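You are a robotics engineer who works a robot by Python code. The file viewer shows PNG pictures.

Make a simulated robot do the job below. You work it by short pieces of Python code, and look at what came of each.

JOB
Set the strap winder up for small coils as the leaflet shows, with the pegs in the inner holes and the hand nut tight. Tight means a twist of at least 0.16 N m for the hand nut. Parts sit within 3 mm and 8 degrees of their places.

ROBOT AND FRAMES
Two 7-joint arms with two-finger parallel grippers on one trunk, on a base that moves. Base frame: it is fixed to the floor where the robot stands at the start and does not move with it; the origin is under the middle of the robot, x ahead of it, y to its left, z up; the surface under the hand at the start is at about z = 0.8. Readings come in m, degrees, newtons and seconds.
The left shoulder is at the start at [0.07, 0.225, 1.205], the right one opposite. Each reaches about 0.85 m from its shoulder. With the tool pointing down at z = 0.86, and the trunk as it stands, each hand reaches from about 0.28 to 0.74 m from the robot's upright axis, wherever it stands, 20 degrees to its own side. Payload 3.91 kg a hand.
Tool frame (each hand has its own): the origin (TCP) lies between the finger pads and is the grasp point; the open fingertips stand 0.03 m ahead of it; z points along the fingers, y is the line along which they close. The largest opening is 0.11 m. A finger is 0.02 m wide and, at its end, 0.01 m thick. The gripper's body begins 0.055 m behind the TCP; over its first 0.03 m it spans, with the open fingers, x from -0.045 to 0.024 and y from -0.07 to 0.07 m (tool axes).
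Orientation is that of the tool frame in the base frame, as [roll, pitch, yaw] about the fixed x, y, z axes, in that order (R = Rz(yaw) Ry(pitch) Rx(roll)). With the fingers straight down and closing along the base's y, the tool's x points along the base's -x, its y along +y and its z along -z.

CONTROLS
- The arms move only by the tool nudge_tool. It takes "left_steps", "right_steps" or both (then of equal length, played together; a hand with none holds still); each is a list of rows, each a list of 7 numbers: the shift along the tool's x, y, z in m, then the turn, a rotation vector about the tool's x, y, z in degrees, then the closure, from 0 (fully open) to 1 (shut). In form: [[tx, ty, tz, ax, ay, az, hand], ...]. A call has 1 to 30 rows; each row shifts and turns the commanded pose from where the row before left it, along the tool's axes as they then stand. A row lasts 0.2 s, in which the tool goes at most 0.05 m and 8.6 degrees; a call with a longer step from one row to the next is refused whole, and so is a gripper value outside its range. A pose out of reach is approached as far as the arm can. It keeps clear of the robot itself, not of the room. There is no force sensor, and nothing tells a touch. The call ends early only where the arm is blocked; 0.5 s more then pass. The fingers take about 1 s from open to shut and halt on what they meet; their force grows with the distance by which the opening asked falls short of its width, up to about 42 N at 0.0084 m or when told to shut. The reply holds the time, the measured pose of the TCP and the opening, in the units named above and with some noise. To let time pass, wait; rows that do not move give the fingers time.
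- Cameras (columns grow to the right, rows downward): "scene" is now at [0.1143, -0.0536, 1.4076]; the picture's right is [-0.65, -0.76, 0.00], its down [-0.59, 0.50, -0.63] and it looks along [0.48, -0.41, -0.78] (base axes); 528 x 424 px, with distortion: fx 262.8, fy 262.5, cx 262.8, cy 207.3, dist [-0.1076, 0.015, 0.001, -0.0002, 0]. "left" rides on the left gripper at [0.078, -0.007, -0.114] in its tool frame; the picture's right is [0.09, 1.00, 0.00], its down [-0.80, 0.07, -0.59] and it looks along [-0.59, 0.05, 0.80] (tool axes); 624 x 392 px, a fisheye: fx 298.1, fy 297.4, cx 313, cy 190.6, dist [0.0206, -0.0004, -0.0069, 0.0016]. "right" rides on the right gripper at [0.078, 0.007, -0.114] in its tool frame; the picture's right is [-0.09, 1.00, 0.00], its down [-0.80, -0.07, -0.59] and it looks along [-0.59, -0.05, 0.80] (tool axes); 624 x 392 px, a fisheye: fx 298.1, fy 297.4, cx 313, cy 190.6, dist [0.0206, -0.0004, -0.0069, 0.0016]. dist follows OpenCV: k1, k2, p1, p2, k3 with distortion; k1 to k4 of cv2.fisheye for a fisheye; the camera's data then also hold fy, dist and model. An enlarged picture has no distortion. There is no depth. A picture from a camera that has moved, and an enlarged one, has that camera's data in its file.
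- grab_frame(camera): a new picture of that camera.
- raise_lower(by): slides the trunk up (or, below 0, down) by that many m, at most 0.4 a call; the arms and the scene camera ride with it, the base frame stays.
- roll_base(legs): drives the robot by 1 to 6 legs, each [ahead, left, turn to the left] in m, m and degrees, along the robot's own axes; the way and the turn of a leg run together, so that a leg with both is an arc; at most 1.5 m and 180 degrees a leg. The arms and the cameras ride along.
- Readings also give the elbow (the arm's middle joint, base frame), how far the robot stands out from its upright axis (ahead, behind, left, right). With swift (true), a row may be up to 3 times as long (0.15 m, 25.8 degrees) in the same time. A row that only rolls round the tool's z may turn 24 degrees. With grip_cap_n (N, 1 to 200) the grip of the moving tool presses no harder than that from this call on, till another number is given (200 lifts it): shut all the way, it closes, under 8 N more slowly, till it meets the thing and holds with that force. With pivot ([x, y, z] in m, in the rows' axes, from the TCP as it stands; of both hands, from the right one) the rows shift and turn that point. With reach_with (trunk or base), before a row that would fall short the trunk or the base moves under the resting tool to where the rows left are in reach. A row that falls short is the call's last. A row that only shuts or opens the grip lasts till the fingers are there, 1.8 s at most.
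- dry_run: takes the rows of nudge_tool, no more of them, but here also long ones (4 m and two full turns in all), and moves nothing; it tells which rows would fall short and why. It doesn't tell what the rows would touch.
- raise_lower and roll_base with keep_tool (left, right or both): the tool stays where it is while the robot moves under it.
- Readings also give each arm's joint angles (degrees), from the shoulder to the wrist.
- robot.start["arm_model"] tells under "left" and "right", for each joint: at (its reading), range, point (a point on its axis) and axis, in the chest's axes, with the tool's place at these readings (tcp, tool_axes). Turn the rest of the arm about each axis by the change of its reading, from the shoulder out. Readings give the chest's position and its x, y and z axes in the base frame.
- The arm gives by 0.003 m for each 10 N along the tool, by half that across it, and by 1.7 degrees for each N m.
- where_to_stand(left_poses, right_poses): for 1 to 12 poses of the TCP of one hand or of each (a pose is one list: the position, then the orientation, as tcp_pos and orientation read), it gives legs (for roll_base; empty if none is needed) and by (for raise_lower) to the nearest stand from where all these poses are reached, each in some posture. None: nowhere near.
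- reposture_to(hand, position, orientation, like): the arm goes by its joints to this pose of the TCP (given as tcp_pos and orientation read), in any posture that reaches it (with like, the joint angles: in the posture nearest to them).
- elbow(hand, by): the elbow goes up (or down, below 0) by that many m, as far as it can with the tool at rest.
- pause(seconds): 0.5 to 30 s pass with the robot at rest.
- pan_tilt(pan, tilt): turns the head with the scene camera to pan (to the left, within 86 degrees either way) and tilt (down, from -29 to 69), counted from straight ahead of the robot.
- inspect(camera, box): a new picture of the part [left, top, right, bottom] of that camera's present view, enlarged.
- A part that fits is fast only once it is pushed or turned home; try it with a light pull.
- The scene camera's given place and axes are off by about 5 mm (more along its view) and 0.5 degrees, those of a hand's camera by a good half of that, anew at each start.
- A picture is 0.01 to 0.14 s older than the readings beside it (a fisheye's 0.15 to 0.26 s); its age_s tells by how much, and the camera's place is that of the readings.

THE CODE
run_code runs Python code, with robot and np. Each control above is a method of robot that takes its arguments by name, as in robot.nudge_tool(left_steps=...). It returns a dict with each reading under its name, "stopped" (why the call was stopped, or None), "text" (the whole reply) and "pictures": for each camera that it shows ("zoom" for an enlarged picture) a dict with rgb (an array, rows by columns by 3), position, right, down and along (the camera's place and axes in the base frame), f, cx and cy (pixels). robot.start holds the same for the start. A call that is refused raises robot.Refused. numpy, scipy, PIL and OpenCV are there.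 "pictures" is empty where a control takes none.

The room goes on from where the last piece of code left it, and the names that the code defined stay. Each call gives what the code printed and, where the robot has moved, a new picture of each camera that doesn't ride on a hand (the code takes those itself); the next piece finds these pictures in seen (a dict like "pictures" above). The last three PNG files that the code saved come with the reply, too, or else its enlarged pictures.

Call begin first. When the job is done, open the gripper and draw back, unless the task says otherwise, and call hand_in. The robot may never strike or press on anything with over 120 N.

Request:
begin()

```text
The code runs in /workdir/runs/start0.
clock: 0.0
left_tcp_pos: [0.4431, -0.0273, 1.2288]
left_orientation: [179.9, -0.1, -179.9]
left_opening: 0.1101
left_joint angles: [162.5, -3.9, -134.3, 87.9, -37.4, 73.6, -171.3]
left_elbow: [0.1734, 0.1895, 1.4884]
right_tcp_pos: [0.4073, -0.4727, 1.2198]
right_orientation: [179.9, 0.0, 180.0]
right_opening: 0.1101
right_joint angles: [-5.3, 146.6, 0.0, 87.5, -83.9, 56.6, 93.8]
right_elbow: [0.1153, -0.3923, 1.4533]
trunk travel left (down, up): [-0.7, 0.24]
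robot x, y, heading: [0.0027, -0.0024, 0.1]
stands out: [0.488, 0.265, 0.286, 0.543]
chest position: [0.0045, -0.0029, 1.2048]
chest axes: [[1.0, 0.0, -0.0032], [0.0, 1.0, 0.002], [0.0032, -0.002, 1.0]]
head pan, tilt: [-40.3, 50.8]
at 0 s; pictures: scene
```

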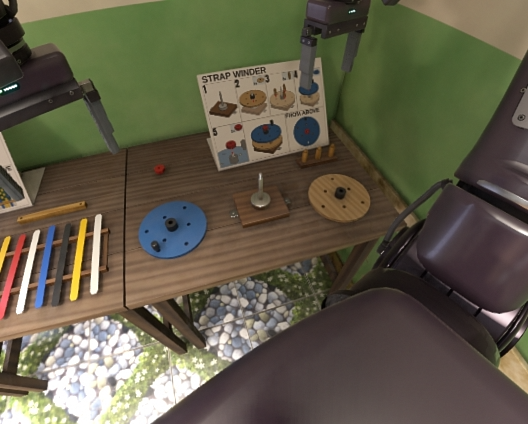

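```python
import cv2, json
from PIL import Image
print({k:v for k,v in robot.start.items() if k not in('pictures','text')})
def save(p,name):
    Image.fromarray(p['rgb']).save(name)
r=robot.inspect(camera='scene',box=[190,50,340,175])
print(r['text']); print({k:v for k,v in r['pictures']['zoom'].items() if k!='rgb'}, r['pictures']['zoom']['rgb'].shape)
save(r['pictures']['zoom'],'leaf.png')
r=robot.inspect(camera='scene',box=[220,135,380,240]); save(r['pictures']['zoom'],'a.png')
r=robot.inspect(camera='scene',box=[120,150,260,270]); save(r['pictures']['zoom'],'b.png')
```

```text
{'stopped': None, 'clock': 0.0, 'left_tcp_pos': [0.4431, -0.0273, 1.2288], 'left_orientation': [179.9, -0.1, -179.9], 'left_opening': 0.1101, 'left_joint angles': [162.5, -3.9, -134.3, 87.9, -37.4, 73.6, -171.3], 'left_elbow': [0.1734, 0.1895, 1.4884], 'right_tcp_pos': [0.4073, -0.4727, 1.2198], 'right_orientation': [179.9, 0.0, 180.0], 'right_opening': 0.1101, 'right_joint angles': [-5.3, 146.6, 0.0, 87.5, -83.9, 56.6, 93.8], 'right_elbow': [0.1153, -0.3923, 1.4533], 'trunk travel left (down, up)': [-0.7, 0.24], 'robot x, y, heading': [0.0027, -0.0024, 0.1], 'stands out': [0.488, 0.265, 0.286, 0.543], 'chest position': [0.0045, -0.0029, 1.2048], 'chest axes': [[1.0, 0.0, -0.0032], [0.0, 1.0, 0.002], [0.0032, -0.002, 1.0]], 'head pan, tilt': [-40.3, 50.8], 'arm_model': {'left': {'at': [162.45, -3.91, -134.35, 87.91, -37.38, 73.62, -171.3], 'range': [[-66.0, 170.0], [-23.0, 147.0], [-147.0, 147.0], [2.0, 144.0], [-84.0, 84.0], [-115.0, 115.0], [-172.0, 172.0]], 'point': [[0.0662, 0.1574, 0.0001], [0.0662, 0.2274, 0.0], [0.093, 0.2214, 0.0857], [0.1686, 0.1932, 0.2806], [0.363, -0.0116, 0.2374], [0.4342, -0.0226, 0.2167], [0.4345, -0.0227, 0.1617]], 'axis': [[0.0, -1.0, 0.002], [-0.9544, 0.0006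, 0.2985], [-0.2978, 0.0663, -0.9523], [0.6967, 0.697, -0.1694], [-0.2738, 0.0402, -0.961], [0.1511, 0.9885, -0.0017], [-0.0052, 0.0025, 1.0]], 'slides': [False, False, False, False, False, False, False], 'tcp': [0.4352, -0.023, 0.0267], 'tool_axes': [[-1.0, -0.0001, -0.0052], [-0.0001, 1.0, -0.0025], [0.0052, -0.0025, -1.0]]}, 'right': {'at': [-5.28, 146.61, -0.03, 87.49, -83.86, 56.61, 93.79], 'range': [[-66.0, 170.0], [-23.0, 147.0], [-147.0, 147.0], [2.0, 144.0], [-84.0, 84.0], [-115.0, 115.0], [-172.0, 172.0]], 'point': [[0.0662, -0.1526, 0.0007], [0.0662, -0.2226, 0.0008], [0.0728, -0.272, 0.0758], [0.1084, -0.3873, 0.2489], [0.3935, -0.4052, 0.2506], [0.3978, -0.4678, 0.2094], [0.3982, -0.4678, 0.1544]], 'axis': [[0.0, -1.0, 0.002], [-0.996, 0.0002, 0.0889], [0.0742, -0.5487, 0.8327], [0.0494, 0.836, 0.5464], [0.0305, -0.5481, 0.8358], [0.9979, 0.0651, 0.0062], [0.0063, -0.0013, -1.0]], 'slides': [False, False, False, False, False, False, False], 'tcp': [0.399, -0.468, 0.0194], 'tool_axes': [[-1.0, 0.0011, -0.0063], [0.0011, 1.0, -0.0013], [0.0063, -0.0013, -1.0]]}}}
3.18 times; it has an f, cx and cy of its own
{'position': array([ 0.1143, -0.0536,  1.4076]), 'right': array([-6.470e-01, -7.625e-01,  6.000e-04]), 'down': array([-0.5932,  0.5028, -0.6288]), 'along': array([ 0.4792, -0.4071, -0.7776]), 'f': 835.1, 'cx': 256.3, 'cy': 527.8, 'age_s': 0.042} (425, 528, 3)
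at 0 s; pictures: leaf.png, a.png, b.png
```

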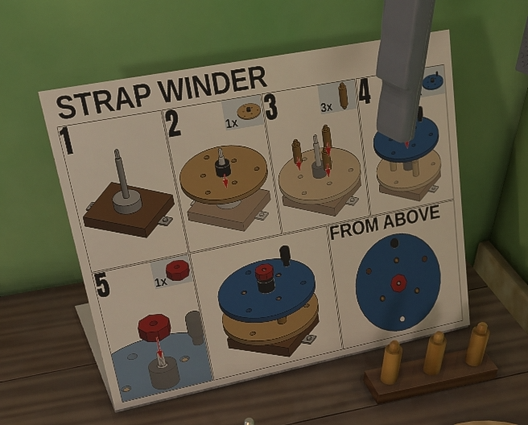

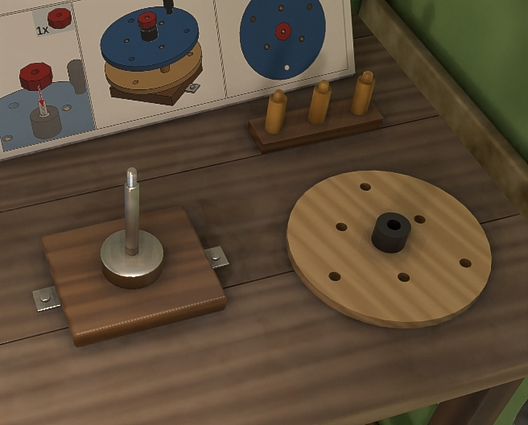

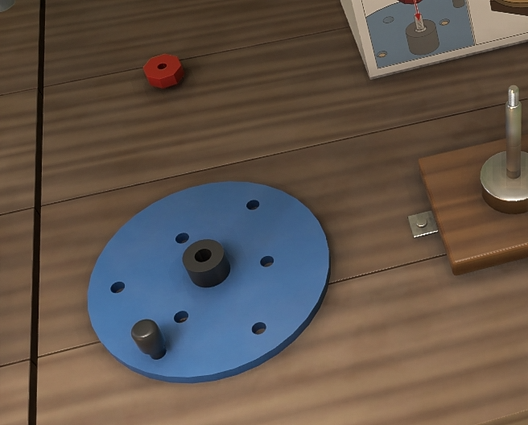

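```python
from scipy.spatial.transform import Rotation as Rot
def meta(p): return {k:v for k,v in p.items() if k!='rgb'}
def ray(p,u,v):
    f=p['f']; fy=p.get('fy',f)
    K=np.array([[f,0,p['cx']],[0,fy,p['cy']],[0,0,1.]])
    pt=np.array([[[u,v]]],float)
    d=p.get('dist',None)
    if d is None: x,y=(u-p['cx'])/f,(v-p['cy'])/fy
    elif len(d)==4: x,y=cv2.fisheye.undistortPoints(pt,K,np.array(d,float))[0,0]
    else: x,y=cv2.undistortPointsIter(pt,K,np.array(d,float),None,None,(3,50,1e-9))[0,0]
    r=x*np.array(p['right'])+y*np.array(p['down'])+np.array(p['along'])
    return r/np.linalg.norm(r)
def onz(p,u,v,z):
    r=ray(p,u,v); o=np.array(p['position']); return o+r*(z-o[2])/r[2]
def proj(p,X):
    X=np.atleast_2d(np.array(X,float))-np.array(p['position'])
    c=np.stack([X@np.array(p['right']),X@np.array(p['down']),X@np.array(p['along'])],1)
    f=p['f']; fy=p.get('fy',f)
    K=np.array([[f,0,p['cx']],[0,fy,p['cy']],[0,0,1.]])
    d=p.get('dist',None)
    if d is None: return np.stack([c[:,0]/c[:,2]*f+p['cx'],c[:,1]/c[:,2]*fy+p['cy']],1)
    if len(d)==4: return cv2.fisheye.projectPoints(c[None],np.zeros(3),np.zeros(3),K,np.array(d,float))[0][0]
    return cv2.projectPoints(c,np.zeros(3),np.zeros(3),K,np.array(d,float))[0][:,0]
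def tri(obs):
    A=np.zeros((3,3));b=np.zeros(3)
    for p,u,v in obs:
        r=ray(p,u,v);M=np.eye(3)-np.outer(r,r);A+=M;b+=M@np.array(p['position'])
    X=np.linalg.solve(A,b)
    return X,[np.round(proj(p,X)[0]-[u,v],1) for p,u,v in obs]
S=robot.start['pictures']['scene']; print(meta(S))
for n,(u,v) in dict(base=(260,201),wood=(340,197),blue=(172,229),nut=(159,169),pegs=(318,160)).items(): print(n,onz(S,u,v,0.81).round(3))
for c in ['left','right']:
    r=robot.grab_frame(camera=c); print(meta(r['pictures'][c])); save(r['pictures'][c],c+'.png')
print(r.keys())
```

```text
{'position': array([ 0.1143, -0.0536,  1.4076]), 'right': array([-6.470e-01, -7.625e-01,  6.000e-04]), 'down': array([-0.5932,  0.5028, -0.6288]), 'along': array([ 0.4792, -0.4071, -0.7776]), 'f': 262.8, 'cx': 262.8, 'cy': 207.3, 'fy': 262.5, 'dist': array([-0.1076,  0.015 ,  0.001 , -0.0002,  0.    ]), 'model': 'radial', 'age_s': 0.042}
base [ 0.506 -0.376  0.81 ]
wood [ 0.361 -0.572  0.81 ]
blue [ 0.586 -0.124  0.81 ]
nut [ 0.838 -0.206  0.81 ]
pegs [ 0.52  -0.649  0.81 ]
{'position': array([ 0.3652, -0.0345,  1.3413]), 'right': array([-0.087 ,  0.9962,  0.0014]), 'down': array([0.8019, 0.0692, 0.5934]), 'along': array([ 0.5911,  0.0527, -0.8048]), 'f': 298.1, 'cx': 313.0, 'cy': 190.6, 'fy': 297.4, 'dist': array([ 0.0206, -0.0004, -0.0069,  0.0016]), 'model': 'fisheye', 'age_s': 0.218}
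{'position': array([ 0.329 , -0.4661,  1.3329]), 'right': array([0.0894, 0.996 , 0.0011]), 'down': array([ 0.8017, -0.0725,  0.5932]), 'along': array([ 0.591 , -0.0522, -0.805 ]), 'f': 298.1, 'cx': 313.0, 'cy': 190.6, 'fy': 297.4, 'dist': array([ 0.0206, -0.0004, -0.0069,  0.0016]), 'model': 'fisheye', 'age_s': 0.171}
dict_keys(['stopped', 'text', 'taken', 'pictures'])
at 0 s; pictures: left.png, right.png
```

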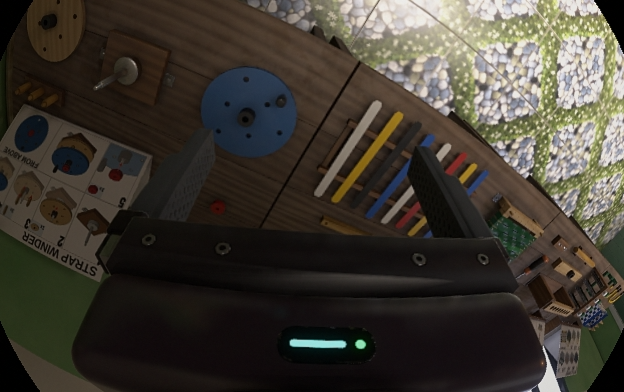

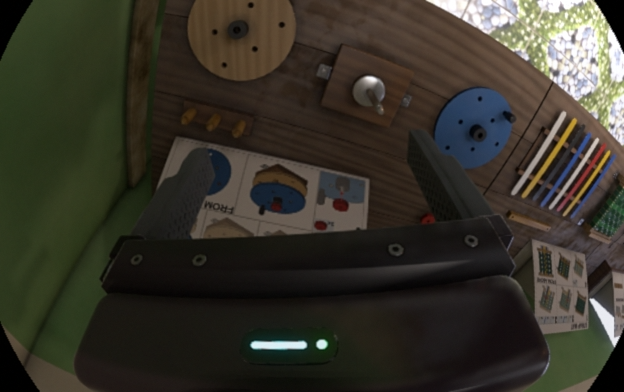

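```python
Z={}
def zoom(cam,box,name):
    r=robot.inspect(camera=cam,box=[int(b) for b in box]); p=r['pictures']['zoom']; Z[name]=p; save(p,name+'.png'); return p
zoom('right',[170,0,320,145],'r1');zoom('right',[305,35,425,135],'r2');zoom('left',[190,55,310,225],'l1')
for k in Z: print(k,meta(Z[k]),Z[k]['rgb'].shape)
for uv in [(126,308),(383,236),(125,152),(330,125),(396,192)]: print(onz(S,*uv,0.8).round(3))
```

```text
r1 {'position': array([ 0.329 , -0.4661,  1.3329]), 'right': array([0.0894, 0.996 , 0.0011]), 'down': array([ 0.8017, -0.0725,  0.5932]), 'along': array([ 0.591 , -0.0522, -0.805 ]), 'f': 951.4, 'cx': 587.5, 'cy': 770.9, 'age_s': 0.171} (624, 624, 3)
r2 {'position': array([ 0.329 , -0.4661,  1.3329]), 'right': array([0.0894, 0.996 , 0.0011]), 'down': array([ 0.8017, -0.0725,  0.5932]), 'along': array([ 0.591 , -0.0522, -0.805 ]), 'f': 1348.2, 'cx': 39.6, 'cy': 846.1, 'age_s': 0.171} (624, 624, 3)
l1 {'position': array([ 0.3652, -0.0345,  1.3413]), 'right': array([-0.087 ,  0.9962,  0.0014]), 'down': array([0.8019, 0.0692, 0.5934]), 'along': array([ 0.5911,  0.0527, -0.8048]), 'f': 972.6, 'cx': 545.2, 'cy': 504.4, 'age_s': 0.218} (624, 624, 3)
[0.465 0.07  0.8  ]
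[ 0.193 -0.561  0.8  ]
[ 1.026 -0.151  0.8  ]
[ 0.642 -0.862  0.8  ]
[ 0.26 -0.74  0.8 ]
at 0 s; pictures: r1.png, r2.png, l1.png
```

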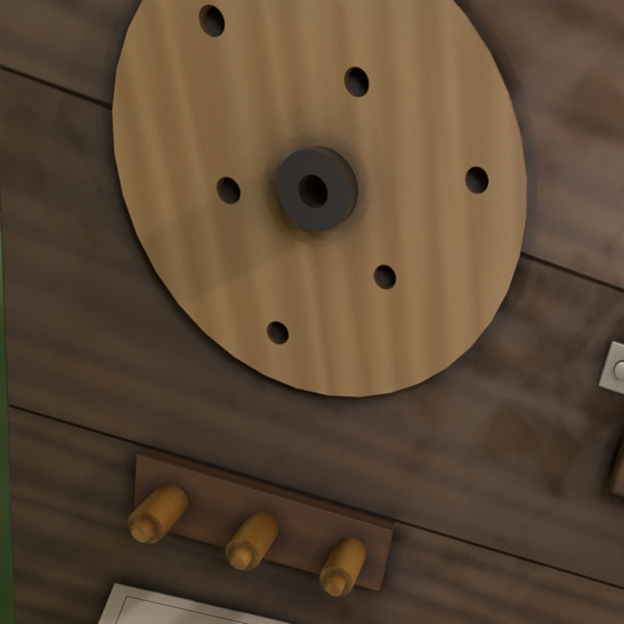

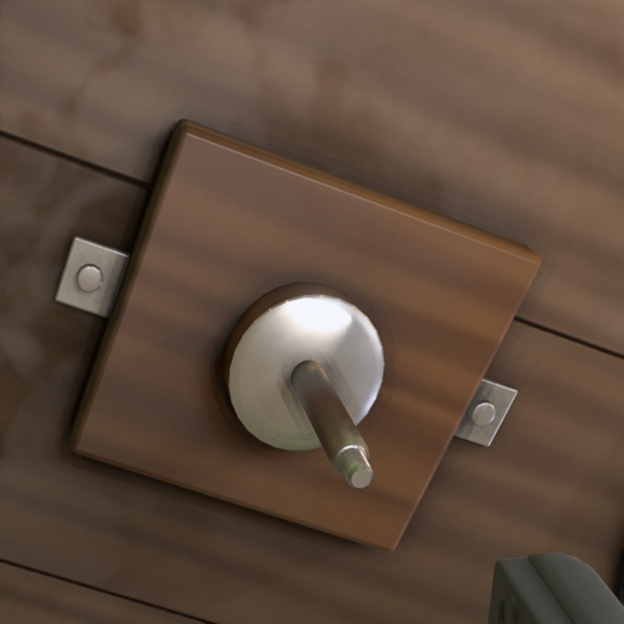

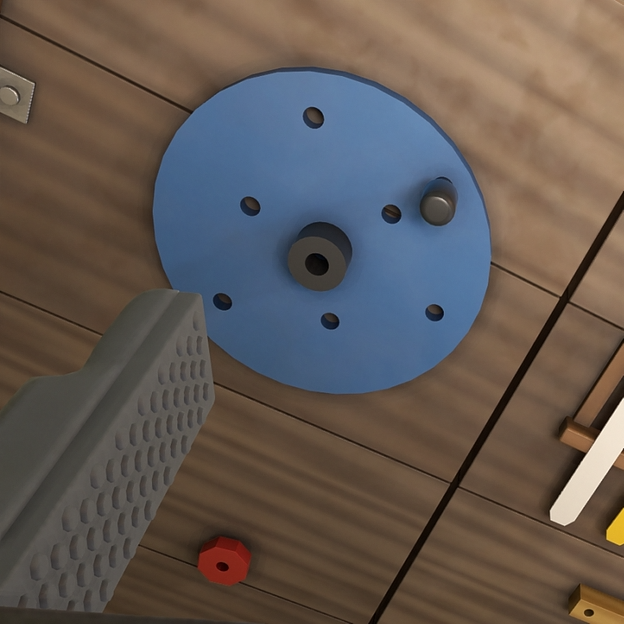

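```python
zoom('scene',[200,60,285,128],'s1');zoom('scene',[208,110,293,178],'s2');zoom('scene',[260,85,345,153],'s3')
```

```text
at 0 s; pictures: s1.png, s2.png, s3.png
```

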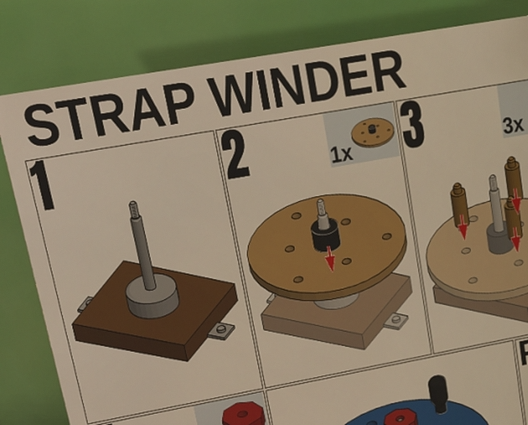

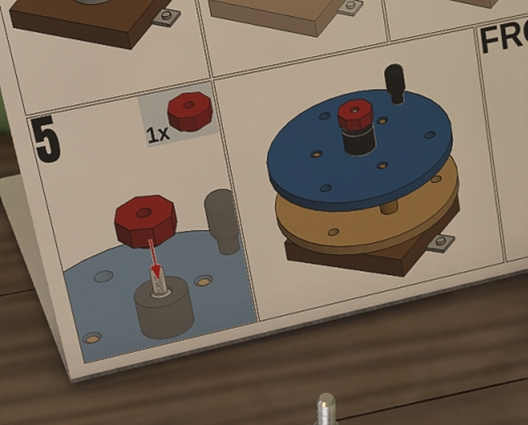

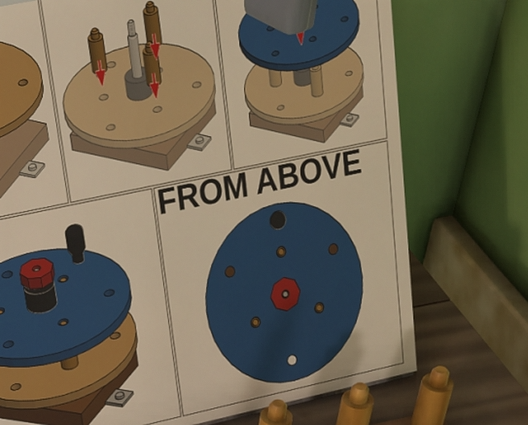

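```python
zoom('scene',[220,135,380,240],'a');zoom('scene',[120,150,260,270],'b')
A,B=Z['a'],Z['b']
def T(n,obs):
    X,e=tri(obs); print(n,X.round(4),e); return X
T('spindle top',[(A,132,172),(Z['r2'],362,478)])
T('spindle bottom',[(A,132,251),(Z['r2'],309,375)])
T('screwR',[(A,216,257),(Z['r2'],89,277)])
T('screwL',[(A,45,298),(Z['r2'],483,412)])
T('wood hub',[(A,394,224),(Z['r1'],313,190)])
for a,b in [((365,187),(278,332)),((341,227),(385,277)),((419,219),(228,190)),((334,276),(476,180)),((404,277),(356,82)),((465,263),(211,20))]:
    T('wood hole',[(A,*a),(Z['r1'],*b)])
T('peg1',[(A,279,92),(Z['r1'],336,587)])
T('peg2',[(A,323,83),(Z['r1'],240,559)])
T('peg3',[(A,368,74),(Z['r1'],142,533)])
T('blue hub',[(B,203,255),(Z['l1'],317,264)])
T('blue knob',[(B,145,329),(Z['l1'],437,209)])
T('nut',[(B,162,66),(Z['l1'],222,566)])
for a,b in [((253,205),(222,301)),((182,238),(330,321)),((267,261),(250,206)),((181,317),(391,214)),((259,328),(313,117)),((117,287),(434,312))]:
    T('blue hole',[(B,*a),(Z['l1'],*b)])
zoom('left',[80,30,180,110],'l2')
```

```text
spindle top [ 0.4998 -0.377   0.9218] [array([3.3, 2.4]), array([ 4.4, 10.1])]
spindle bottom [ 0.4992 -0.3772  0.8224] [array([4.2, 2.6]), array([ 5.2, 11.4])]
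screwR [ 0.4666 -0.4562  0.7836] [array([4.4, 2.1]), array([ 6.1, 11.6])]
screwL [ 0.533  -0.2992  0.784 ] [array([3.8, 2.6]), array([ 4.2, 10. ])]
wood hub [ 0.3676 -0.5934  0.8176] [array([6.4, 1.3]), array([ 9.2, 12.3])]
wood hole [ 0.4309 -0.6351  0.7913] [array([6. , 1.5]), array([ 8.5, 10.7])]
wood hole [ 0.41   -0.5735  0.7914] [array([5.9, 1.7]), array([ 7.5, 10.8])]
wood hole [ 0.3659 -0.64    0.7938] [array([6.9, 1.1]), array([10.6, 12.8])]
wood hole [ 0.3723 -0.5203  0.7925] [array([6.2, 1.8]), array([ 7.5, 12.1])]
wood hole [ 0.3291 -0.5688  0.7939] [array([6.3, 1.2]), array([ 8.7, 12.7])]
wood hole [ 0.3019 -0.6268  0.7949] [array([7.2, 0.8]), array([11.9, 14.8])]
peg1 [ 0.554  -0.6249  0.8426] [array([4.5, 2.2]), array([5.5, 8.2])]
peg2 [ 0.534  -0.673   0.8418] [array([5.7, 2.2]), array([7.7, 9.9])]
peg3 [ 0.5135 -0.7208  0.8426] [array([5.3, 1.6]), array([8.1, 8.9])]
blue hub [ 0.5753 -0.131   0.8539] [array([ 4.4, -5. ]), array([ 9.3, -1.9])]
blue knob [ 0.5396 -0.0684  0.8575] [array([ 5.6, -5. ]), array([ 9.8, -1. ])]
nut [ 0.7766 -0.1991  0.867 ] [array([ 2.5, -4.4]), array([ 6.8, -3.1])]
blue hole [ 0.6082 -0.1881  0.838 ] [array([ 3.5, -4.9]), array([ 8.6, -2.4])]
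blue hole [ 0.6166 -0.1289  0.8357] [array([ 4.6, -5.1]), array([ 9.3, -2. ])]
blue hole [ 0.5549 -0.1691  0.8331] [array([ 3.8, -4.9]), array([ 8.9, -2. ])]
blue hole [ 0.5548 -0.0948  0.8282] [array([ 5.4, -5.4]), array([10.2, -1.5])]
blue hole [ 0.5079 -0.1342  0.8287] [array([ 4.5, -5.1]), array([ 9.7, -1.6])]
blue hole [ 0.6075 -0.0699  0.8332] [array([ 6.1, -5.5]), array([10.4, -1.4])]
at 0 s; pictures: a.png, b.png, l2.png
```

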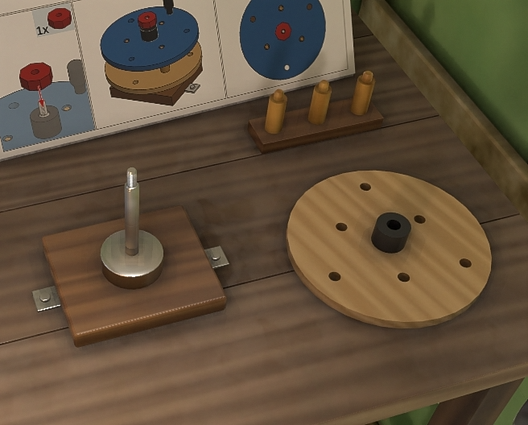

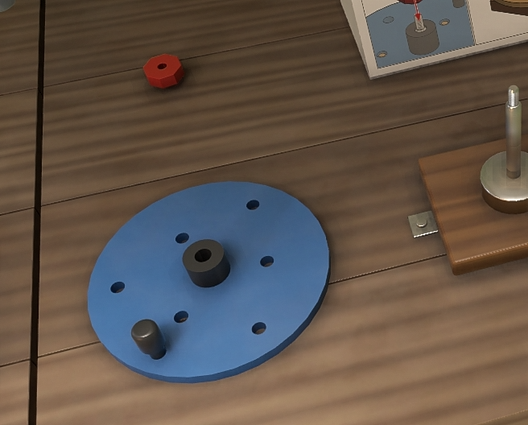

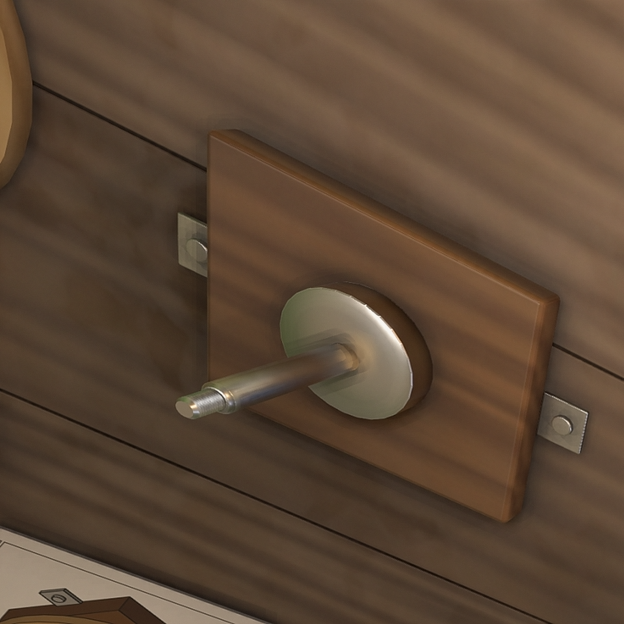

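```python
r=robot.pan_tilt(pan=-75,tilt=35); print(r['text']); print(r['pictures'].keys())
p=robot.grab_frame(camera='scene')['pictures']['scene']; save(p,'w1.png'); Z['w1']=p
r=robot.pan_tilt(pan=-10,tilt=60)
p=robot.grab_frame(camera='scene')['pictures']['scene']; save(p,'w2.png'); Z['w2']=p
r=robot.pan_tilt(pan=-40,tilt=15)
```

```text
clock: 1.4
left_tcp_pos: [0.4431, -0.0273, 1.2292]
left_orientation: [179.9, -0.1, -179.9]
left_opening: 0.1101
left_joint angles: [162.5, -4.0, -134.4, 87.8, -37.4, 73.8, -171.3]
left_elbow: [0.1734, 0.1895, 1.4884]
right_tcp_pos: [0.4072, -0.4727, 1.2198]
right_orientation: [179.8, -0.1, 180.0]
right_opening: 0.1101
right_joint angles: [-5.4, 146.7, -0.1, 87.4, -83.9, 56.7, 93.7]
right_elbow: [0.1153, -0.3923, 1.4533]
trunk travel left (down, up): [-0.7, 0.24]
robot x, y, heading: [0.0027, -0.0024, 0.1]
stands out: [0.488, 0.265, 0.285, 0.543]
chest position: [0.0045, -0.0029, 1.2048]
chest axes: [[1.0, 0.0, -0.0032], [0.0, 1.0, 0.002], [0.0032, -0.002, 1.0]]
head pan, tilt: [-75.1, 34.9]
dict_keys([])
at 5 s; pictures: scene, w1.png, w2.png
```

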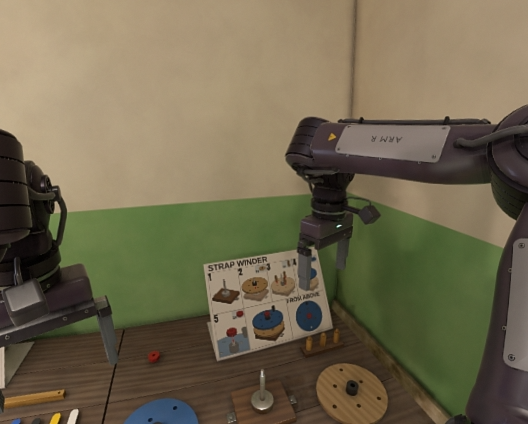

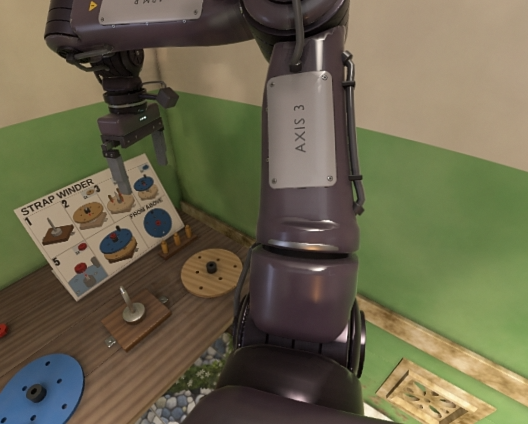

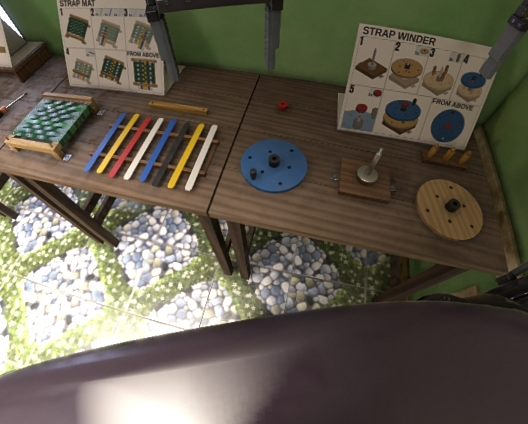

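```python
th=np.radians(-23.3); ex=np.array([np.cos(th),np.sin(th),0]); ey=np.array([-np.sin(th),np.cos(th),0]); ez=np.array([0,0,1.])
def tf(X): X=np.array(X); return np.array([X@ex,X@ey,X[2]])
def bf(a,b,z): return a*ex+b*ey+z*ez
p=seen['scene']
for uv in [(354,100),(350,195)]:
    r=ray(p,*uv);o=p['position']; s=(1.03-o@ex)/(r@ex); print('corner',tf(o+s*r))
p=Z['w2']
for uv in [(210,215),(507,276),(260,75),(478,122),(20,176)]: print(tf(onz(p,*uv,0.79)).round(3))
ST={}; G={'left':0.,'right':0.}
def upd(r):
    global ST
    if 'left_tcp_pos' in r: ST=r
    if r.get('stopped'): print('STOPPED:',r['stopped'])
    return r
upd(robot.pause(seconds=0.5))
def pose(h): return np.array(ST[h+'_tcp_pos']),Rot.from_euler('xyz',ST[h+'_orientation'],degrees=True)
def show(h):
    p,R=pose(h); print(h,p.round(4),'tf',tf(p).round(4),ST[h+'_orientation'],'open',ST[h+'_opening'],'q',ST[h+'_joint angles'],'elb',tf(ST[h+'_elbow']).round(3))
def mkrows(p0,R0,p1,R1,g,step=0.03,astep=7,ease=True,n=None):
    d=np.linalg.norm(p1-p0); rv=(R0.inv()*R1).as_rotvec(); a=np.degrees(np.linalg.norm(rv))
    if n is None: n=max(1,int(np.ceil(max(d/step,a/astep)-1e-9)))
    w=np.ones(n)
    if ease and n>=2: w=np.r_[0.33,0.67,np.ones(n-1),0.67,0.33]; w=w[:]
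    s=np.r_[0,np.cumsum(w)/w.sum()]
    rows=[]
    for i in range(len(s)-1):
        Ra=R0*Rot.from_rotvec(rv*s[i]); ds=s[i+1]-s[i]
        rows.append([*Ra.inv().apply((p1-p0)*ds),*np.degrees(rv*ds),g])
    return [[float(x) for x in r] for r in rows]
def play(h,rows,**kw):
    for i in range(0,len(rows),30):
        r=upd(robot.nudge_tool(**{h+'_steps':rows[i:i+30]},**kw))
        if r.get('stopped'): break
    return r
def goto(h,p1=None,R1=None,g=None,step=0.03,astep=7,dry=False,**kw):
    p0,R0=pose(h); p1=p0 if p1 is None else np.array(p1,float); R1=R0 if R1 is None else R1
    gg=G[h] if g is None else g
    rows=mkrows(p0,R0,p1,R1,gg,step,astep)
    if dry:
        r=robot.dry_run(**{h+'_steps':rows[:30]}); print(r['text']); return r
    G[h]=gg
    return play(h,rows,**kw)
def rel(h,d,g=None,step=0.01,**kw):
    p0,R0=pose(h); return goto(h,p0+np.array(d,float),R0,g,step,**kw)
def grip(h,g,**kw):
    G[h]=g; return play(h,[[0,0,0,0,0,0,float(g)]],**kw)
def down(yaw=0,tilt=0):
    # yaw: heading of the hand in the base frame; tilt>0: fingers point forward
    return Rot.from_euler('z',yaw,degrees=True)*Rot.from_euler('y',180-tilt,degrees=True)
print(down(0).as_matrix().round(2),down(0,30).as_matrix().round(2))
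goto('right',[0.42,-0.30,1.15],down(0),dry=True)
goto('left',[0.42,0.15,1.15],down(0),dry=True)
```

```text
corner [ 1.03       -0.63401406  1.60406476]
corner [ 1.03       -0.64649709  1.23623049]
[0.4   0.244 0.79 ]
[ 0.401 -0.535  0.79 ]
[1.029 0.261 0.79 ]
[ 0.984 -0.568  0.79 ]
[0.39  0.895 0.79 ]
[[-1.  0.  0.]
 [ 0.  1.  0.]
 [-0.  0. -1.]] [[-0.87  0.    0.5 ]
 [ 0.    1.    0.  ]
 [-0.5   0.   -0.87]]
every row is in reach
left hand would fall short: row 6, 7, 8, 9, 10 (row 6: joint 1, 3, 7 at its end (1 is at the shoulder); short by 0.005 m and 0.0 degrees; another posture of the arm reaches the last pose; with reach_with the robot looks for a place from which the rows are in reach)
at 5 s; pictures: scene
```

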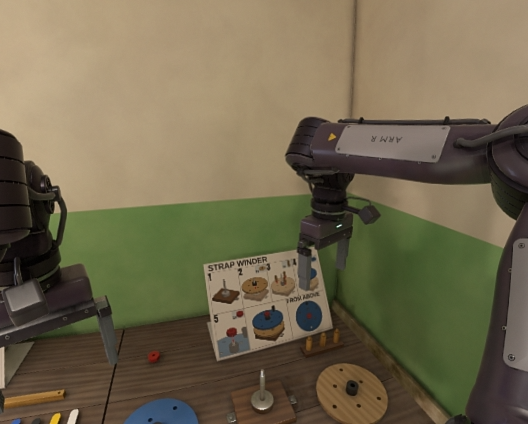

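```python
from scipy.optimize import least_squares
AM=robot.start['arm_model']
def fk(h,q,full=False):
    m=AM[h]; R=np.eye(3); t=np.zeros(3); pts=[]
    for i in range(7):
        a=np.array(m['axis'][i]);a=a/np.linalg.norm(a); p=np.array(m['point'][i])
        pts.append(R@p+t)
        Ri=Rot.from_rotvec(a*np.radians(q[i]-m['at'][i])).as_matrix()
        t=R@(p-Ri@p)+t; R=R@Ri
    out=(R@np.array(m['tcp'])+t, R@np.array(m['tool_axes']).T)
    return out+(pts,) if full else out
def ik(h,p,R,n=30,seed=0,q0=None):
    # p,R in chest frame
    rg=np.array(AM[h]['range']); mid=rg.mean(1); half=(rg[:,1]-rg[:,0])/2; rs=np.random.RandomState(seed); sols=[]
    Rm=R.as_matrix()
    def f(q):
        pp,RR=fk(h,q); return np.r_[(pp-p)*1000,Rot.from_matrix(RR.T@Rm).as_rotvec()*300,((q-mid)/half)**3*0.5]
    for k in range(n):
        qs=mid+half*rs.uniform(-.8,.8,7) if q0 is None or k>0 else np.clip(q0,rg[:,0]+.1,rg[:,1]-.1)
        s=least_squares(f,qs,bounds=(rg[:,0],rg[:,1]),max_nfev=60)
        if np.linalg.norm(s.fun[:6])<1 and not any(np.abs(s.x-x).max()<12 for c,x in sols): sols.append((s.cost,s.x))
    sols.sort(key=lambda x:x[0]); return sols
for h in ['left','right']: print(fk(h,ST[h+'_joint angles']))
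import time
t0=time.time()
for h,p in [('right',[0.5,-0.15,-0.25]),('left',[0.5,0.15,-0.25]),('right',[0.45,-0.35,-0.33])]:
    for c,q in ik(h,np.array(p),down(0),n=8): print(h,p,round(c,3),q.round(0),fk(h,q,True)[2][3].round(2))
print(time.time()-t0)
```

```text
(array([ 0.43509217, -0.02303177,  0.0272463 ]), array([[-1.00000331, -0.00112127,  0.00438124],
       [-0.00111488,  1.00000136, -0.00150545],
       [-0.0043798 , -0.00150984, -1.00000591]]))
(array([ 0.3988913 , -0.46823854,  0.01985417]), array([[-1.00000009,  0.00183909,  0.00610912],
       [ 0.00183813,  0.99999864, -0.0015017 ],
       [-0.00611045, -0.00149739, -1.0000009 ]]))
2.0859920978546143
at 5 s; pictures: none, as the robot has not moved
```

```python
def ik(h,p,R,n=30,seed=0,q0=None,verb=False):
    rg=np.array(AM[h]['range']); mid=rg.mean(1); half=(rg[:,1]-rg[:,0])/2; rs=np.random.RandomState(seed); sols=[]
    Rm=R.as_matrix()
    def f(q):
        pp,RR=fk(h,q); return np.r_[(pp-p)*100,(RR-Rm).ravel()*20,((q-mid)/half)**3*0.3]
    for k in range(n):
        qs=mid+half*rs.uniform(-.8,.8,7) if q0 is None or k>0 else np.clip(q0,rg[:,0]+.1,rg[:,1]-.1)
        s=least_squares(f,qs,bounds=(rg[:,0],rg[:,1]),max_nfev=80)
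        if verb: print(s.x.round(0),np.linalg.norm(s.fun[:12]))
        if np.linalg.norm(s.fun[:12])<0.1 and not any(np.abs(s.x-x).max()<12 for c,x in sols): sols.append((s.cost,s.x))
    sols.sort(key=lambda x:x[0]); return sols
ik('right',np.array([0.5,-0.15,-0.25]),down(0),n=8,verb=True)
for h,p in [('right',[0.5,-0.15,-0.25]),('left',[0.5,0.15,-0.25]),('right',[0.45,-0.35,-0.33])]:
    for c,q in ik(h,np.array(p),down(0),n=8): print(h,p,round(c,3),q.round(0),fk(h,q,True)[2][3].round(2))
```

```text
[ 135.    9. -147.  108.  -37.   27. -172.] 6.6866155017898325
[ 113.   30. -120.   96.  -70.   18.  154.] 0.0033922234128891744
[ 113.   30. -120.   96.  -70.   18.  154.] 0.003392381203220531
[135. -23. 147. 117.  52.  12. 172.] 15.103150138933902
[ 135.    9. -147.  108.  -37.   27. -172.] 6.6866154998563205
[  78.  -23.  147.    2.  -23.  105. -172.] 22.140788103294273
[  18.   -3.   -9.  105.    0. -115.    9.] 5.521161538895081
[ 135.    9. -147.  108.  -37.   27. -172.] 6.686615516543445
right [0.5, -0.15, -0.25] 0.052 [ 113.   30. -120.   96.  -70.   18.  154.] [ 0.32 -0.36  0.1 ]
left [0.5, 0.15, -0.25] 0.053 [ 113.   29. -120.   96.  -70.   18.  154.] [0.32 0.36 0.1 ]
right [0.45, -0.35, -0.33] 0.037 [  99.   64. -115.  100.  -73.    1.  125.] [ 0.21 -0.49  0.02]
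right [0.45, -0.35, -0.33] 0.048 [-54. 130.  24. 103. -50.  14. 135.] [ 0.24 -0.45  0.1 ]
at 5 s; pictures: none, as the robot has not moved
```

```python
t0=time.time()
for cz in [1.15,1.3,1.42]:
  for n,p in [('wood',[0.49,-0.40,0.83]),('peg',[0.675,-0.41,0.86]),('sp',[0.53,-0.148,0.87]),('sph',[0.53,-0.148,1.0])]:
    pp=np.array(p)-[0,0,cz]
    out=[]
    for q0 in [[18,10,0,90,0,-90,0],[100,50,-115,100,-70,0,130],[-30,130,20,100,-60,20,120]]:
        for c,q in ik('right',pp,down(0),n=1,q0=np.array(q0,float)): out.append((round(c,3),q.round(0).astype(int).tolist(),fk('right',q,True)[2][3].round(2).tolist()))
    print(cz,n,out)
print(time.time()-t0)
```

```text
1.15 wood [(np.float64(0.035), [101, 61, -117, 86, -73, 7, 114], [0.23, -0.48, 0.02]), (np.float64(0.05), [-56, 132, 23, 91, -50, 22, 127], [0.25, -0.44, 0.1])]
1.15 peg [(np.float64(0.017), [64, 17, 10, 28, -23, -94, 3], [0.33, -0.32, -0.1])]
1.15 sp [(np.float64(0.047), [107, 27, -119, 86, -70, 16, 149], [0.33, -0.34, 0.07])]
1.15 sph [(np.float64(0.058), [128, 23, -127, 88, -71, 35, 150], [0.3, -0.32, 0.16])]
1.3 wood [(np.float64(0.017), [15, 6, 16, 76, 29, -94, -46], [0.17, -0.26, -0.28]), (np.float64(0.014), [67, 54, -96, 69, -63, -3, 104], [0.24, -0.45, -0.07])]
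1.3 peg []
1.3 sp [(np.float64(0.027), [19, -1, -16, 80, 25, -100, -10], [0.18, -0.21, -0.28]), (np.float64(0.03), [79, 25, -106, 71, -68, -3, 137], [0.34, -0.33, -0.06])]
1.3 sph [(np.float64(0.045), [103, 27, -118, 85, -69, 14, 148], [0.34, -0.34, 0.06])]
1.42 wood [(np.float64(0.003), [21, 21, 5, 45, -42, -63, 26], [0.19, -0.33, -0.25]), (np.float64(0.006), [47, 37, -76, 38, -56, -9, 83], [0.25, -0.39, -0.16])]
1.42 peg []
1.42 sp [(np.float64(0.008), [28, 7, -19, 51, -49, -70, 61], [0.23, -0.25, -0.25]), (np.float64(0.014), [51, 16, -71, 43, -65, -28, 105], [0.3, -0.29, -0.18])]
1.42 sph [(np.float64(0.028), [19, -1, -16, 81, 25, -101, -9], [0.18, -0.21, -0.28]), (np.float64(0.031), [81, 25, -107, 72, -68, -1, 138], [0.34, -0.33, -0.05])]
2.0717954635620117
at 5 s; pictures: none, as the robot has not moved
```

```python
def chest():
    return np.array(ST['chest position']),np.array(ST['chest axes']).T
def toch(p,R):
    c,A=chest(); return A.T@(np.array(p)-c),Rot.from_matrix(A.T)*R
def repost(h,p,R,q0):
    pc,Rc=toch(p,R); s=ik(h,pc,Rc,n=1,q0=np.array(q0,float)); print('like',[x.round(0) for c,x in s])
    like=s[0][1] if s else q0
    r=upd(robot.reposture_to(hand=h,position=[float(x) for x in p],orientation=[float(x) for x in R.as_euler('xyz',degrees=True)],like=[float(x) for x in like])); show(h); return r
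repost('left',[0.47,0.22,1.1],down(0),[125,25,-125,90,-70,35,150])
repost('right',[0.47,-0.28,1.1],down(0),[125,25,-125,90,-70,35,150])
print(ST['text'])
```

```text
like [array([ 143.,   37., -132.,  104.,  -75.,   37.,  147.])]
left [0.4713 0.2211 1.0998] tf [0.3454 0.3895 1.0998] [-180.0, 0.0, -179.9] open 0.1101 q [143.7, 37.5, -132.0, 105.2, -75.3, 37.3, 147.2] elb [0.053 0.455 1.396]
like [array([ 146.,   43., -138.,  103.,  -79.,   36.,  136.])]
right [ 0.4694 -0.2802  1.1001] tf [ 0.542  -0.0717  1.1001] [179.7, 0.0, -179.8] open 0.1101 q [146.0, 44.3, -136.2, 103.7, -79.5, 35.3, 136.7] elb [ 0.357 -0.31   1.384]
clock: 18.8
left_tcp_pos: [0.471, 0.221, 1.0996]
left_orientation: [-180.0, 0.0, -179.9]
left_opening: 0.1101
left_joint angles: [144.3, 37.2, -132.8, 105.6, -74.4, 37.6, 147.7]
left_elbow: [0.2274, 0.3952, 1.3988]
right_tcp_pos: [0.4694, -0.2802, 1.1001]
right_orientation: [179.7, 0.0, -179.8]
right_opening: 0.1101
right_joint angles: [146.0, 44.3, -136.2, 103.7, -79.5, 35.3, 136.7]
right_elbow: [0.2052, -0.4254, 1.3836]
trunk travel left (down, up): [-0.7, 0.24]
robot x, y, heading: [0.0027, -0.0024, 0.1]
stands out: [0.522, 0.265, 0.474, 0.506]
chest position: [0.0045, -0.0, 1.2047]
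chest axes: [[1.0, 0.0, -0.0038], [0.0, 1.0, 0.0003], [0.0038, -0.0003, 1.0]]
head pan, tilt: [-40.1, 15.0]
at 19 s; pictures: scene
```

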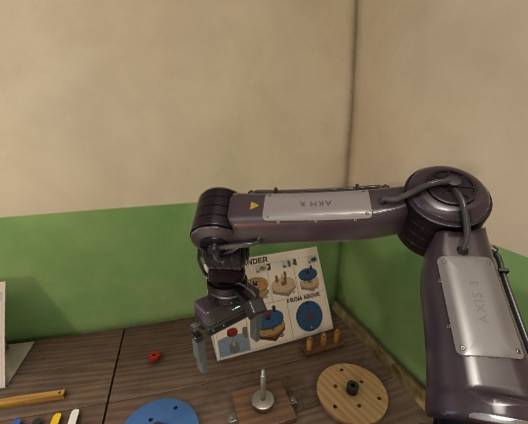

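```python
r=upd(robot.roll_base(legs=[[0,0,-23.4],[0.10,0,0]])); print(r['text'])
r=upd(robot.pan_tilt(pan=-15,tilt=55))
YAW=-23.3
```

```text
clock: 21.8
left_tcp_pos: [0.6112, -0.0162, 1.0997]
left_orientation: [180.0, 0.1, 157.4]
left_opening: 0.1101
left_joint angles: [144.2, 37.1, -132.8, 105.5, -74.4, 37.6, 147.6]
left_elbow: [0.4499, 0.2386, 1.4004]
right_tcp_pos: [0.42, -0.4782, 1.0983]
right_orientation: [179.9, -0.2, 157.6]
right_opening: 0.1101
right_joint angles: [145.7, 43.8, -136.1, 103.4, -79.6, 35.3, 136.7]
right_elbow: [0.1233, -0.5095, 1.382]
trunk travel left (down, up): [-0.7, 0.24]
robot x, y, heading: [0.0902, -0.04, -22.3]
stands out: [0.525, 0.265, 0.473, 0.504]
chest position: [0.0968, -0.0414, 1.2044]
chest axes: [[0.9234, -0.3838, -0.0053], [0.3838, 0.9234, 0.0003], [0.0048, -0.0023, 1.0]]
head pan, tilt: [-40.1, 15.0]
at 23 s; pictures: scene
```

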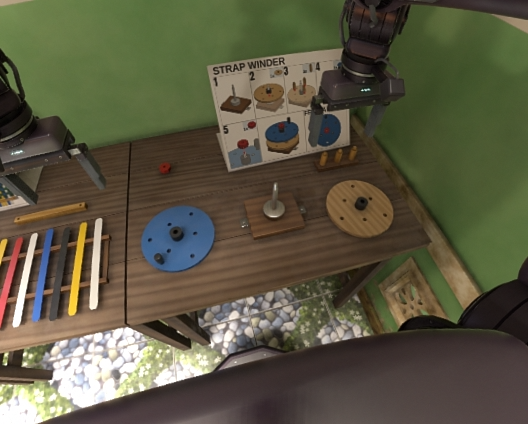

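```python
def D(yaw=0,tilt=0,side=0): return down(YAW+yaw,tilt)*Rot.from_euler('x',side,degrees=True)
def frame(cam):
    return robot.grab_frame(camera=cam)['pictures'][cam]
def box_for(p,X,rad,minw=104):
    X=np.array(X,float); pts=proj(p,[X+rad*np.array(d) for d in [(1,0,0),(-1,0,0),(0,1,0),(0,-1,0),(.7,.7,0),(-.7,.7,0),(.7,-.7,0),(-.7,-.7,0)]])
    lo=pts.min(0);hi=pts.max(0);c=(lo+hi)/2;w=max((hi-lo).max(),minw)/2
    H,W=p['rgb'].shape[:2]
    b=[max(0,c[0]-w),max(0,c[1]-w),min(W,c[0]+w),min(H,c[1]+w)]
    if b[2]-b[0]<20 or b[3]-b[1]<20: return None
    return [int(round(x)) for x in b]
def zat(cam,p,X,rad,name=None):
    b=box_for(p,X,rad)
    if b is None: return None
    z=robot.inspect(camera=cam,box=b)['pictures']['zoom']; z['cam']=cam
    if name: Z[name]=z; save(z,name+'.png')
    return z
WOOD=np.array([0.3676,-0.5934,0.795]); SP=np.array([0.4995,-0.377,0.87]); PEGS=np.array([0.534,-0.673,0.83])
VR=[]
def view(h,lst,targets):
    upd(robot.pause(seconds=0.6)); p=frame(h); p['cam']=h
    v={'full':p,'pose':pose(h),'z':{}}
    for n,(X,rad) in targets.items():
        z=zat(h,p,X,rad)
        if z is not None: v['z'][n]=z
    lst.append(v); return v
def sheet(ims,name,w=416,cols=3):
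    ims=[cv2.resize(i,(w,int(i.shape[0]*w/i.shape[1])),interpolation=cv2.INTER_AREA) for i in ims]; h=max(i.shape[0] for i in ims)
    rows=(len(ims)+cols-1)//cols; out=np.zeros((rows*h,cols*w,3),np.uint8)
    for k,i in enumerate(ims): out[k//cols*h:k//cols*h+i.shape[0],k%cols*w:k%cols*w+w]=i
    Image.fromarray(out).save(name)
TG={'wood':(WOOD,0.085),'sp':(SP,0.06),'pegs':(PEGS,0.08)}
for a,b,z,yaw,tilt in [(0.57,-0.33,1.0,0,0),(0.58,-0.30,0.97,-40,0),(0.56,-0.39,0.93,0,0)]:
    goto('right',bf(a,b,z),D(yaw,tilt)); show('right'); print(ST['stands out']); view('right',VR,TG)
sheet([v['full']['rgb'] for v in VR],'sh.png',624,2)
```

```text
right [ 0.3912 -0.5295  0.9992] tf [ 0.5687 -0.3316  0.9992] [-179.9, 0.0, 156.7] open 0.1101 q [137.3, 55.3, -141.2, 105.3, -73.8, 21.1, 132.2] elb [ 0.307 -0.462  1.331]
[0.522, 0.265, 0.473, 0.546]
right [ 0.4141 -0.5049  0.9707] tf [ 0.58   -0.2999  0.9707] [-180.0, -0.1, 116.6] open 0.1101 q [113.5, 57.5, -114.3, 101.7, -83.3, 11.2, 173.0] elb [ 0.341 -0.465  1.263]
[0.532, 0.265, 0.473, 0.545]
right [ 0.3585 -0.5811  0.9302] tf [ 0.5591 -0.3919  0.9302] [179.9, 0.0, 156.9] open 0.1101 q [117.9, 67.9, -127.4, 99.0, -77.1, 8.2, 119.3] elb [ 0.297 -0.49   1.258]
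[0.522, 0.265, 0.473, 0.571]
at 31 s; pictures: scene, sh.png
```

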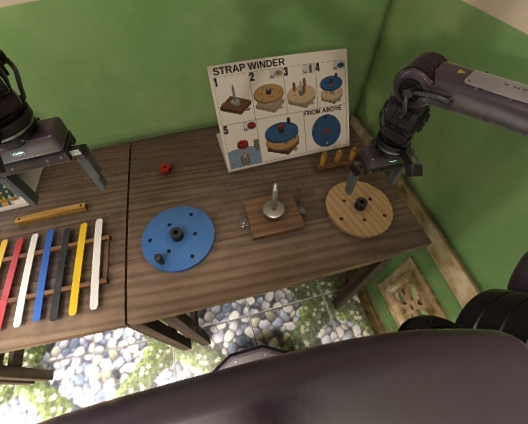

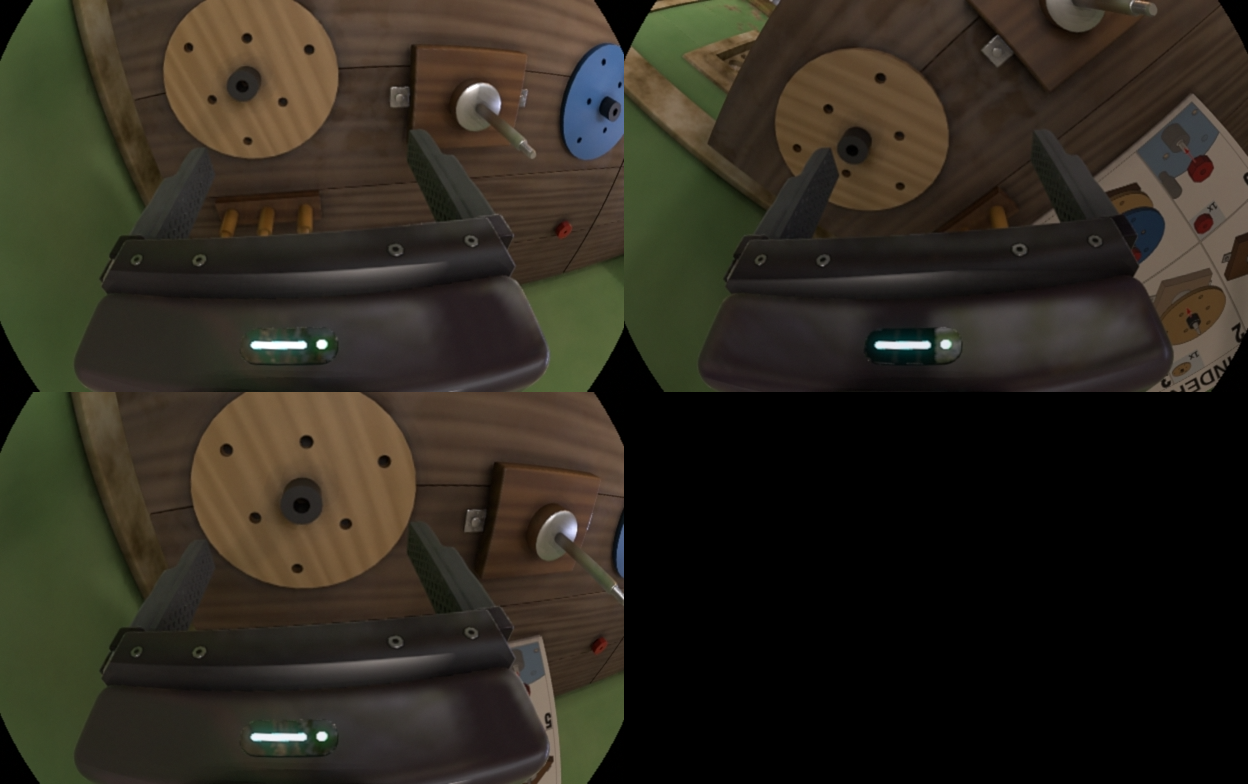

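```python
for a,b,z,yaw,tilt in [(0.57,-0.37,0.94,45,0),(0.57,-0.36,0.95,90,0),(0.58,-0.25,1.01,90,0),(0.60,-0.16,1.01,45,0),(0.60,-0.16,1.0,0,0),(0.54,-0.25,1.0,0,15),(0.56,-0.38,0.92,0,20),(0.66,-0.39,0.96,0,10)]:
    goto('right',bf(a,b,z),D(yaw,tilt)); show('right'); print(ST['stands out']); view('right',VR,TG)
    if ST['stands out'][3]>0.585: break
sheet([v['full']['rgb'] for v in VR[3:]],'sh.png',624,2)
```

```text
right [ 0.3785 -0.5654  0.9388] tf [ 0.5713 -0.3696  0.9388] [-179.9, 0.0, -157.9] open 0.1101 q [120.8, 63.4, -130.0, 99.8, -75.9, 10.8, 78.4] elb [ 0.313 -0.481  1.269]
[0.523, 0.265, 0.473, 0.563]
right [ 0.381  -0.5567  0.9496] tf [ 0.5701 -0.3606  0.9496] [179.9, 0.2, -113.5] open 0.1101 q [124.4, 61.8, -132.7, 101.0, -75.5, 13.1, 35.9] elb [ 0.311 -0.478  1.281]
[0.536, 0.265, 0.473, 0.561]
right [ 0.4324 -0.4575  1.0127] tf [ 0.5781 -0.2492  1.0127] [179.9, 0.0, -113.1] open 0.1101 q [127.1, 47.6, -125.5, 105.4, -77.3, 21.4, 53.1] elb [ 0.352 -0.431  1.323]
[0.547, 0.265, 0.474, 0.516]
right [ 0.4879 -0.3848  1.0085] tf [ 0.6003 -0.1604  1.0085] [-179.7, -0.3, -158.2] open 0.1101 q [123.0, 32.3, -122.3, 99.7, -72.4, 24.5, 108.9] elb [ 0.398 -0.365  1.338]
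[0.556, 0.265, 0.475, 0.449]
right [ 0.4883 -0.3852  1.0004] tf [ 0.6008 -0.1606  1.0004] [179.8, 0.1, 156.4] open 0.1101 q [119.0, 34.0, -118.4, 99.4, -74.7, 21.4, 153.3] elb [ 0.405 -0.376  1.324]
[0.549, 0.265, 0.475, 0.456]
right [ 0.3976 -0.4433  0.999 ] tf [ 0.5405 -0.2499  0.999 ] [180.0, 15.1, 156.7] open 0.1101 q [128.7, 62.6, -123.8, 126.8, -73.7, 0.8, 151.9] elb [ 0.304 -0.48   1.295]
[0.522, 0.265, 0.474, 0.559]
right [ 0.3638 -0.5688  0.9202] tf [ 0.5591 -0.3785  0.9202] [-179.6, 19.9, 157.0] open 0.1101 q [122.5, 84.0, -130.2, 115.8, -64.4, -11.0, 119.4] elb [ 0.223 -0.517  1.215]
[0.522, 0.265, 0.472, 0.591]
at 53 s; pictures: scene, sh.png
```

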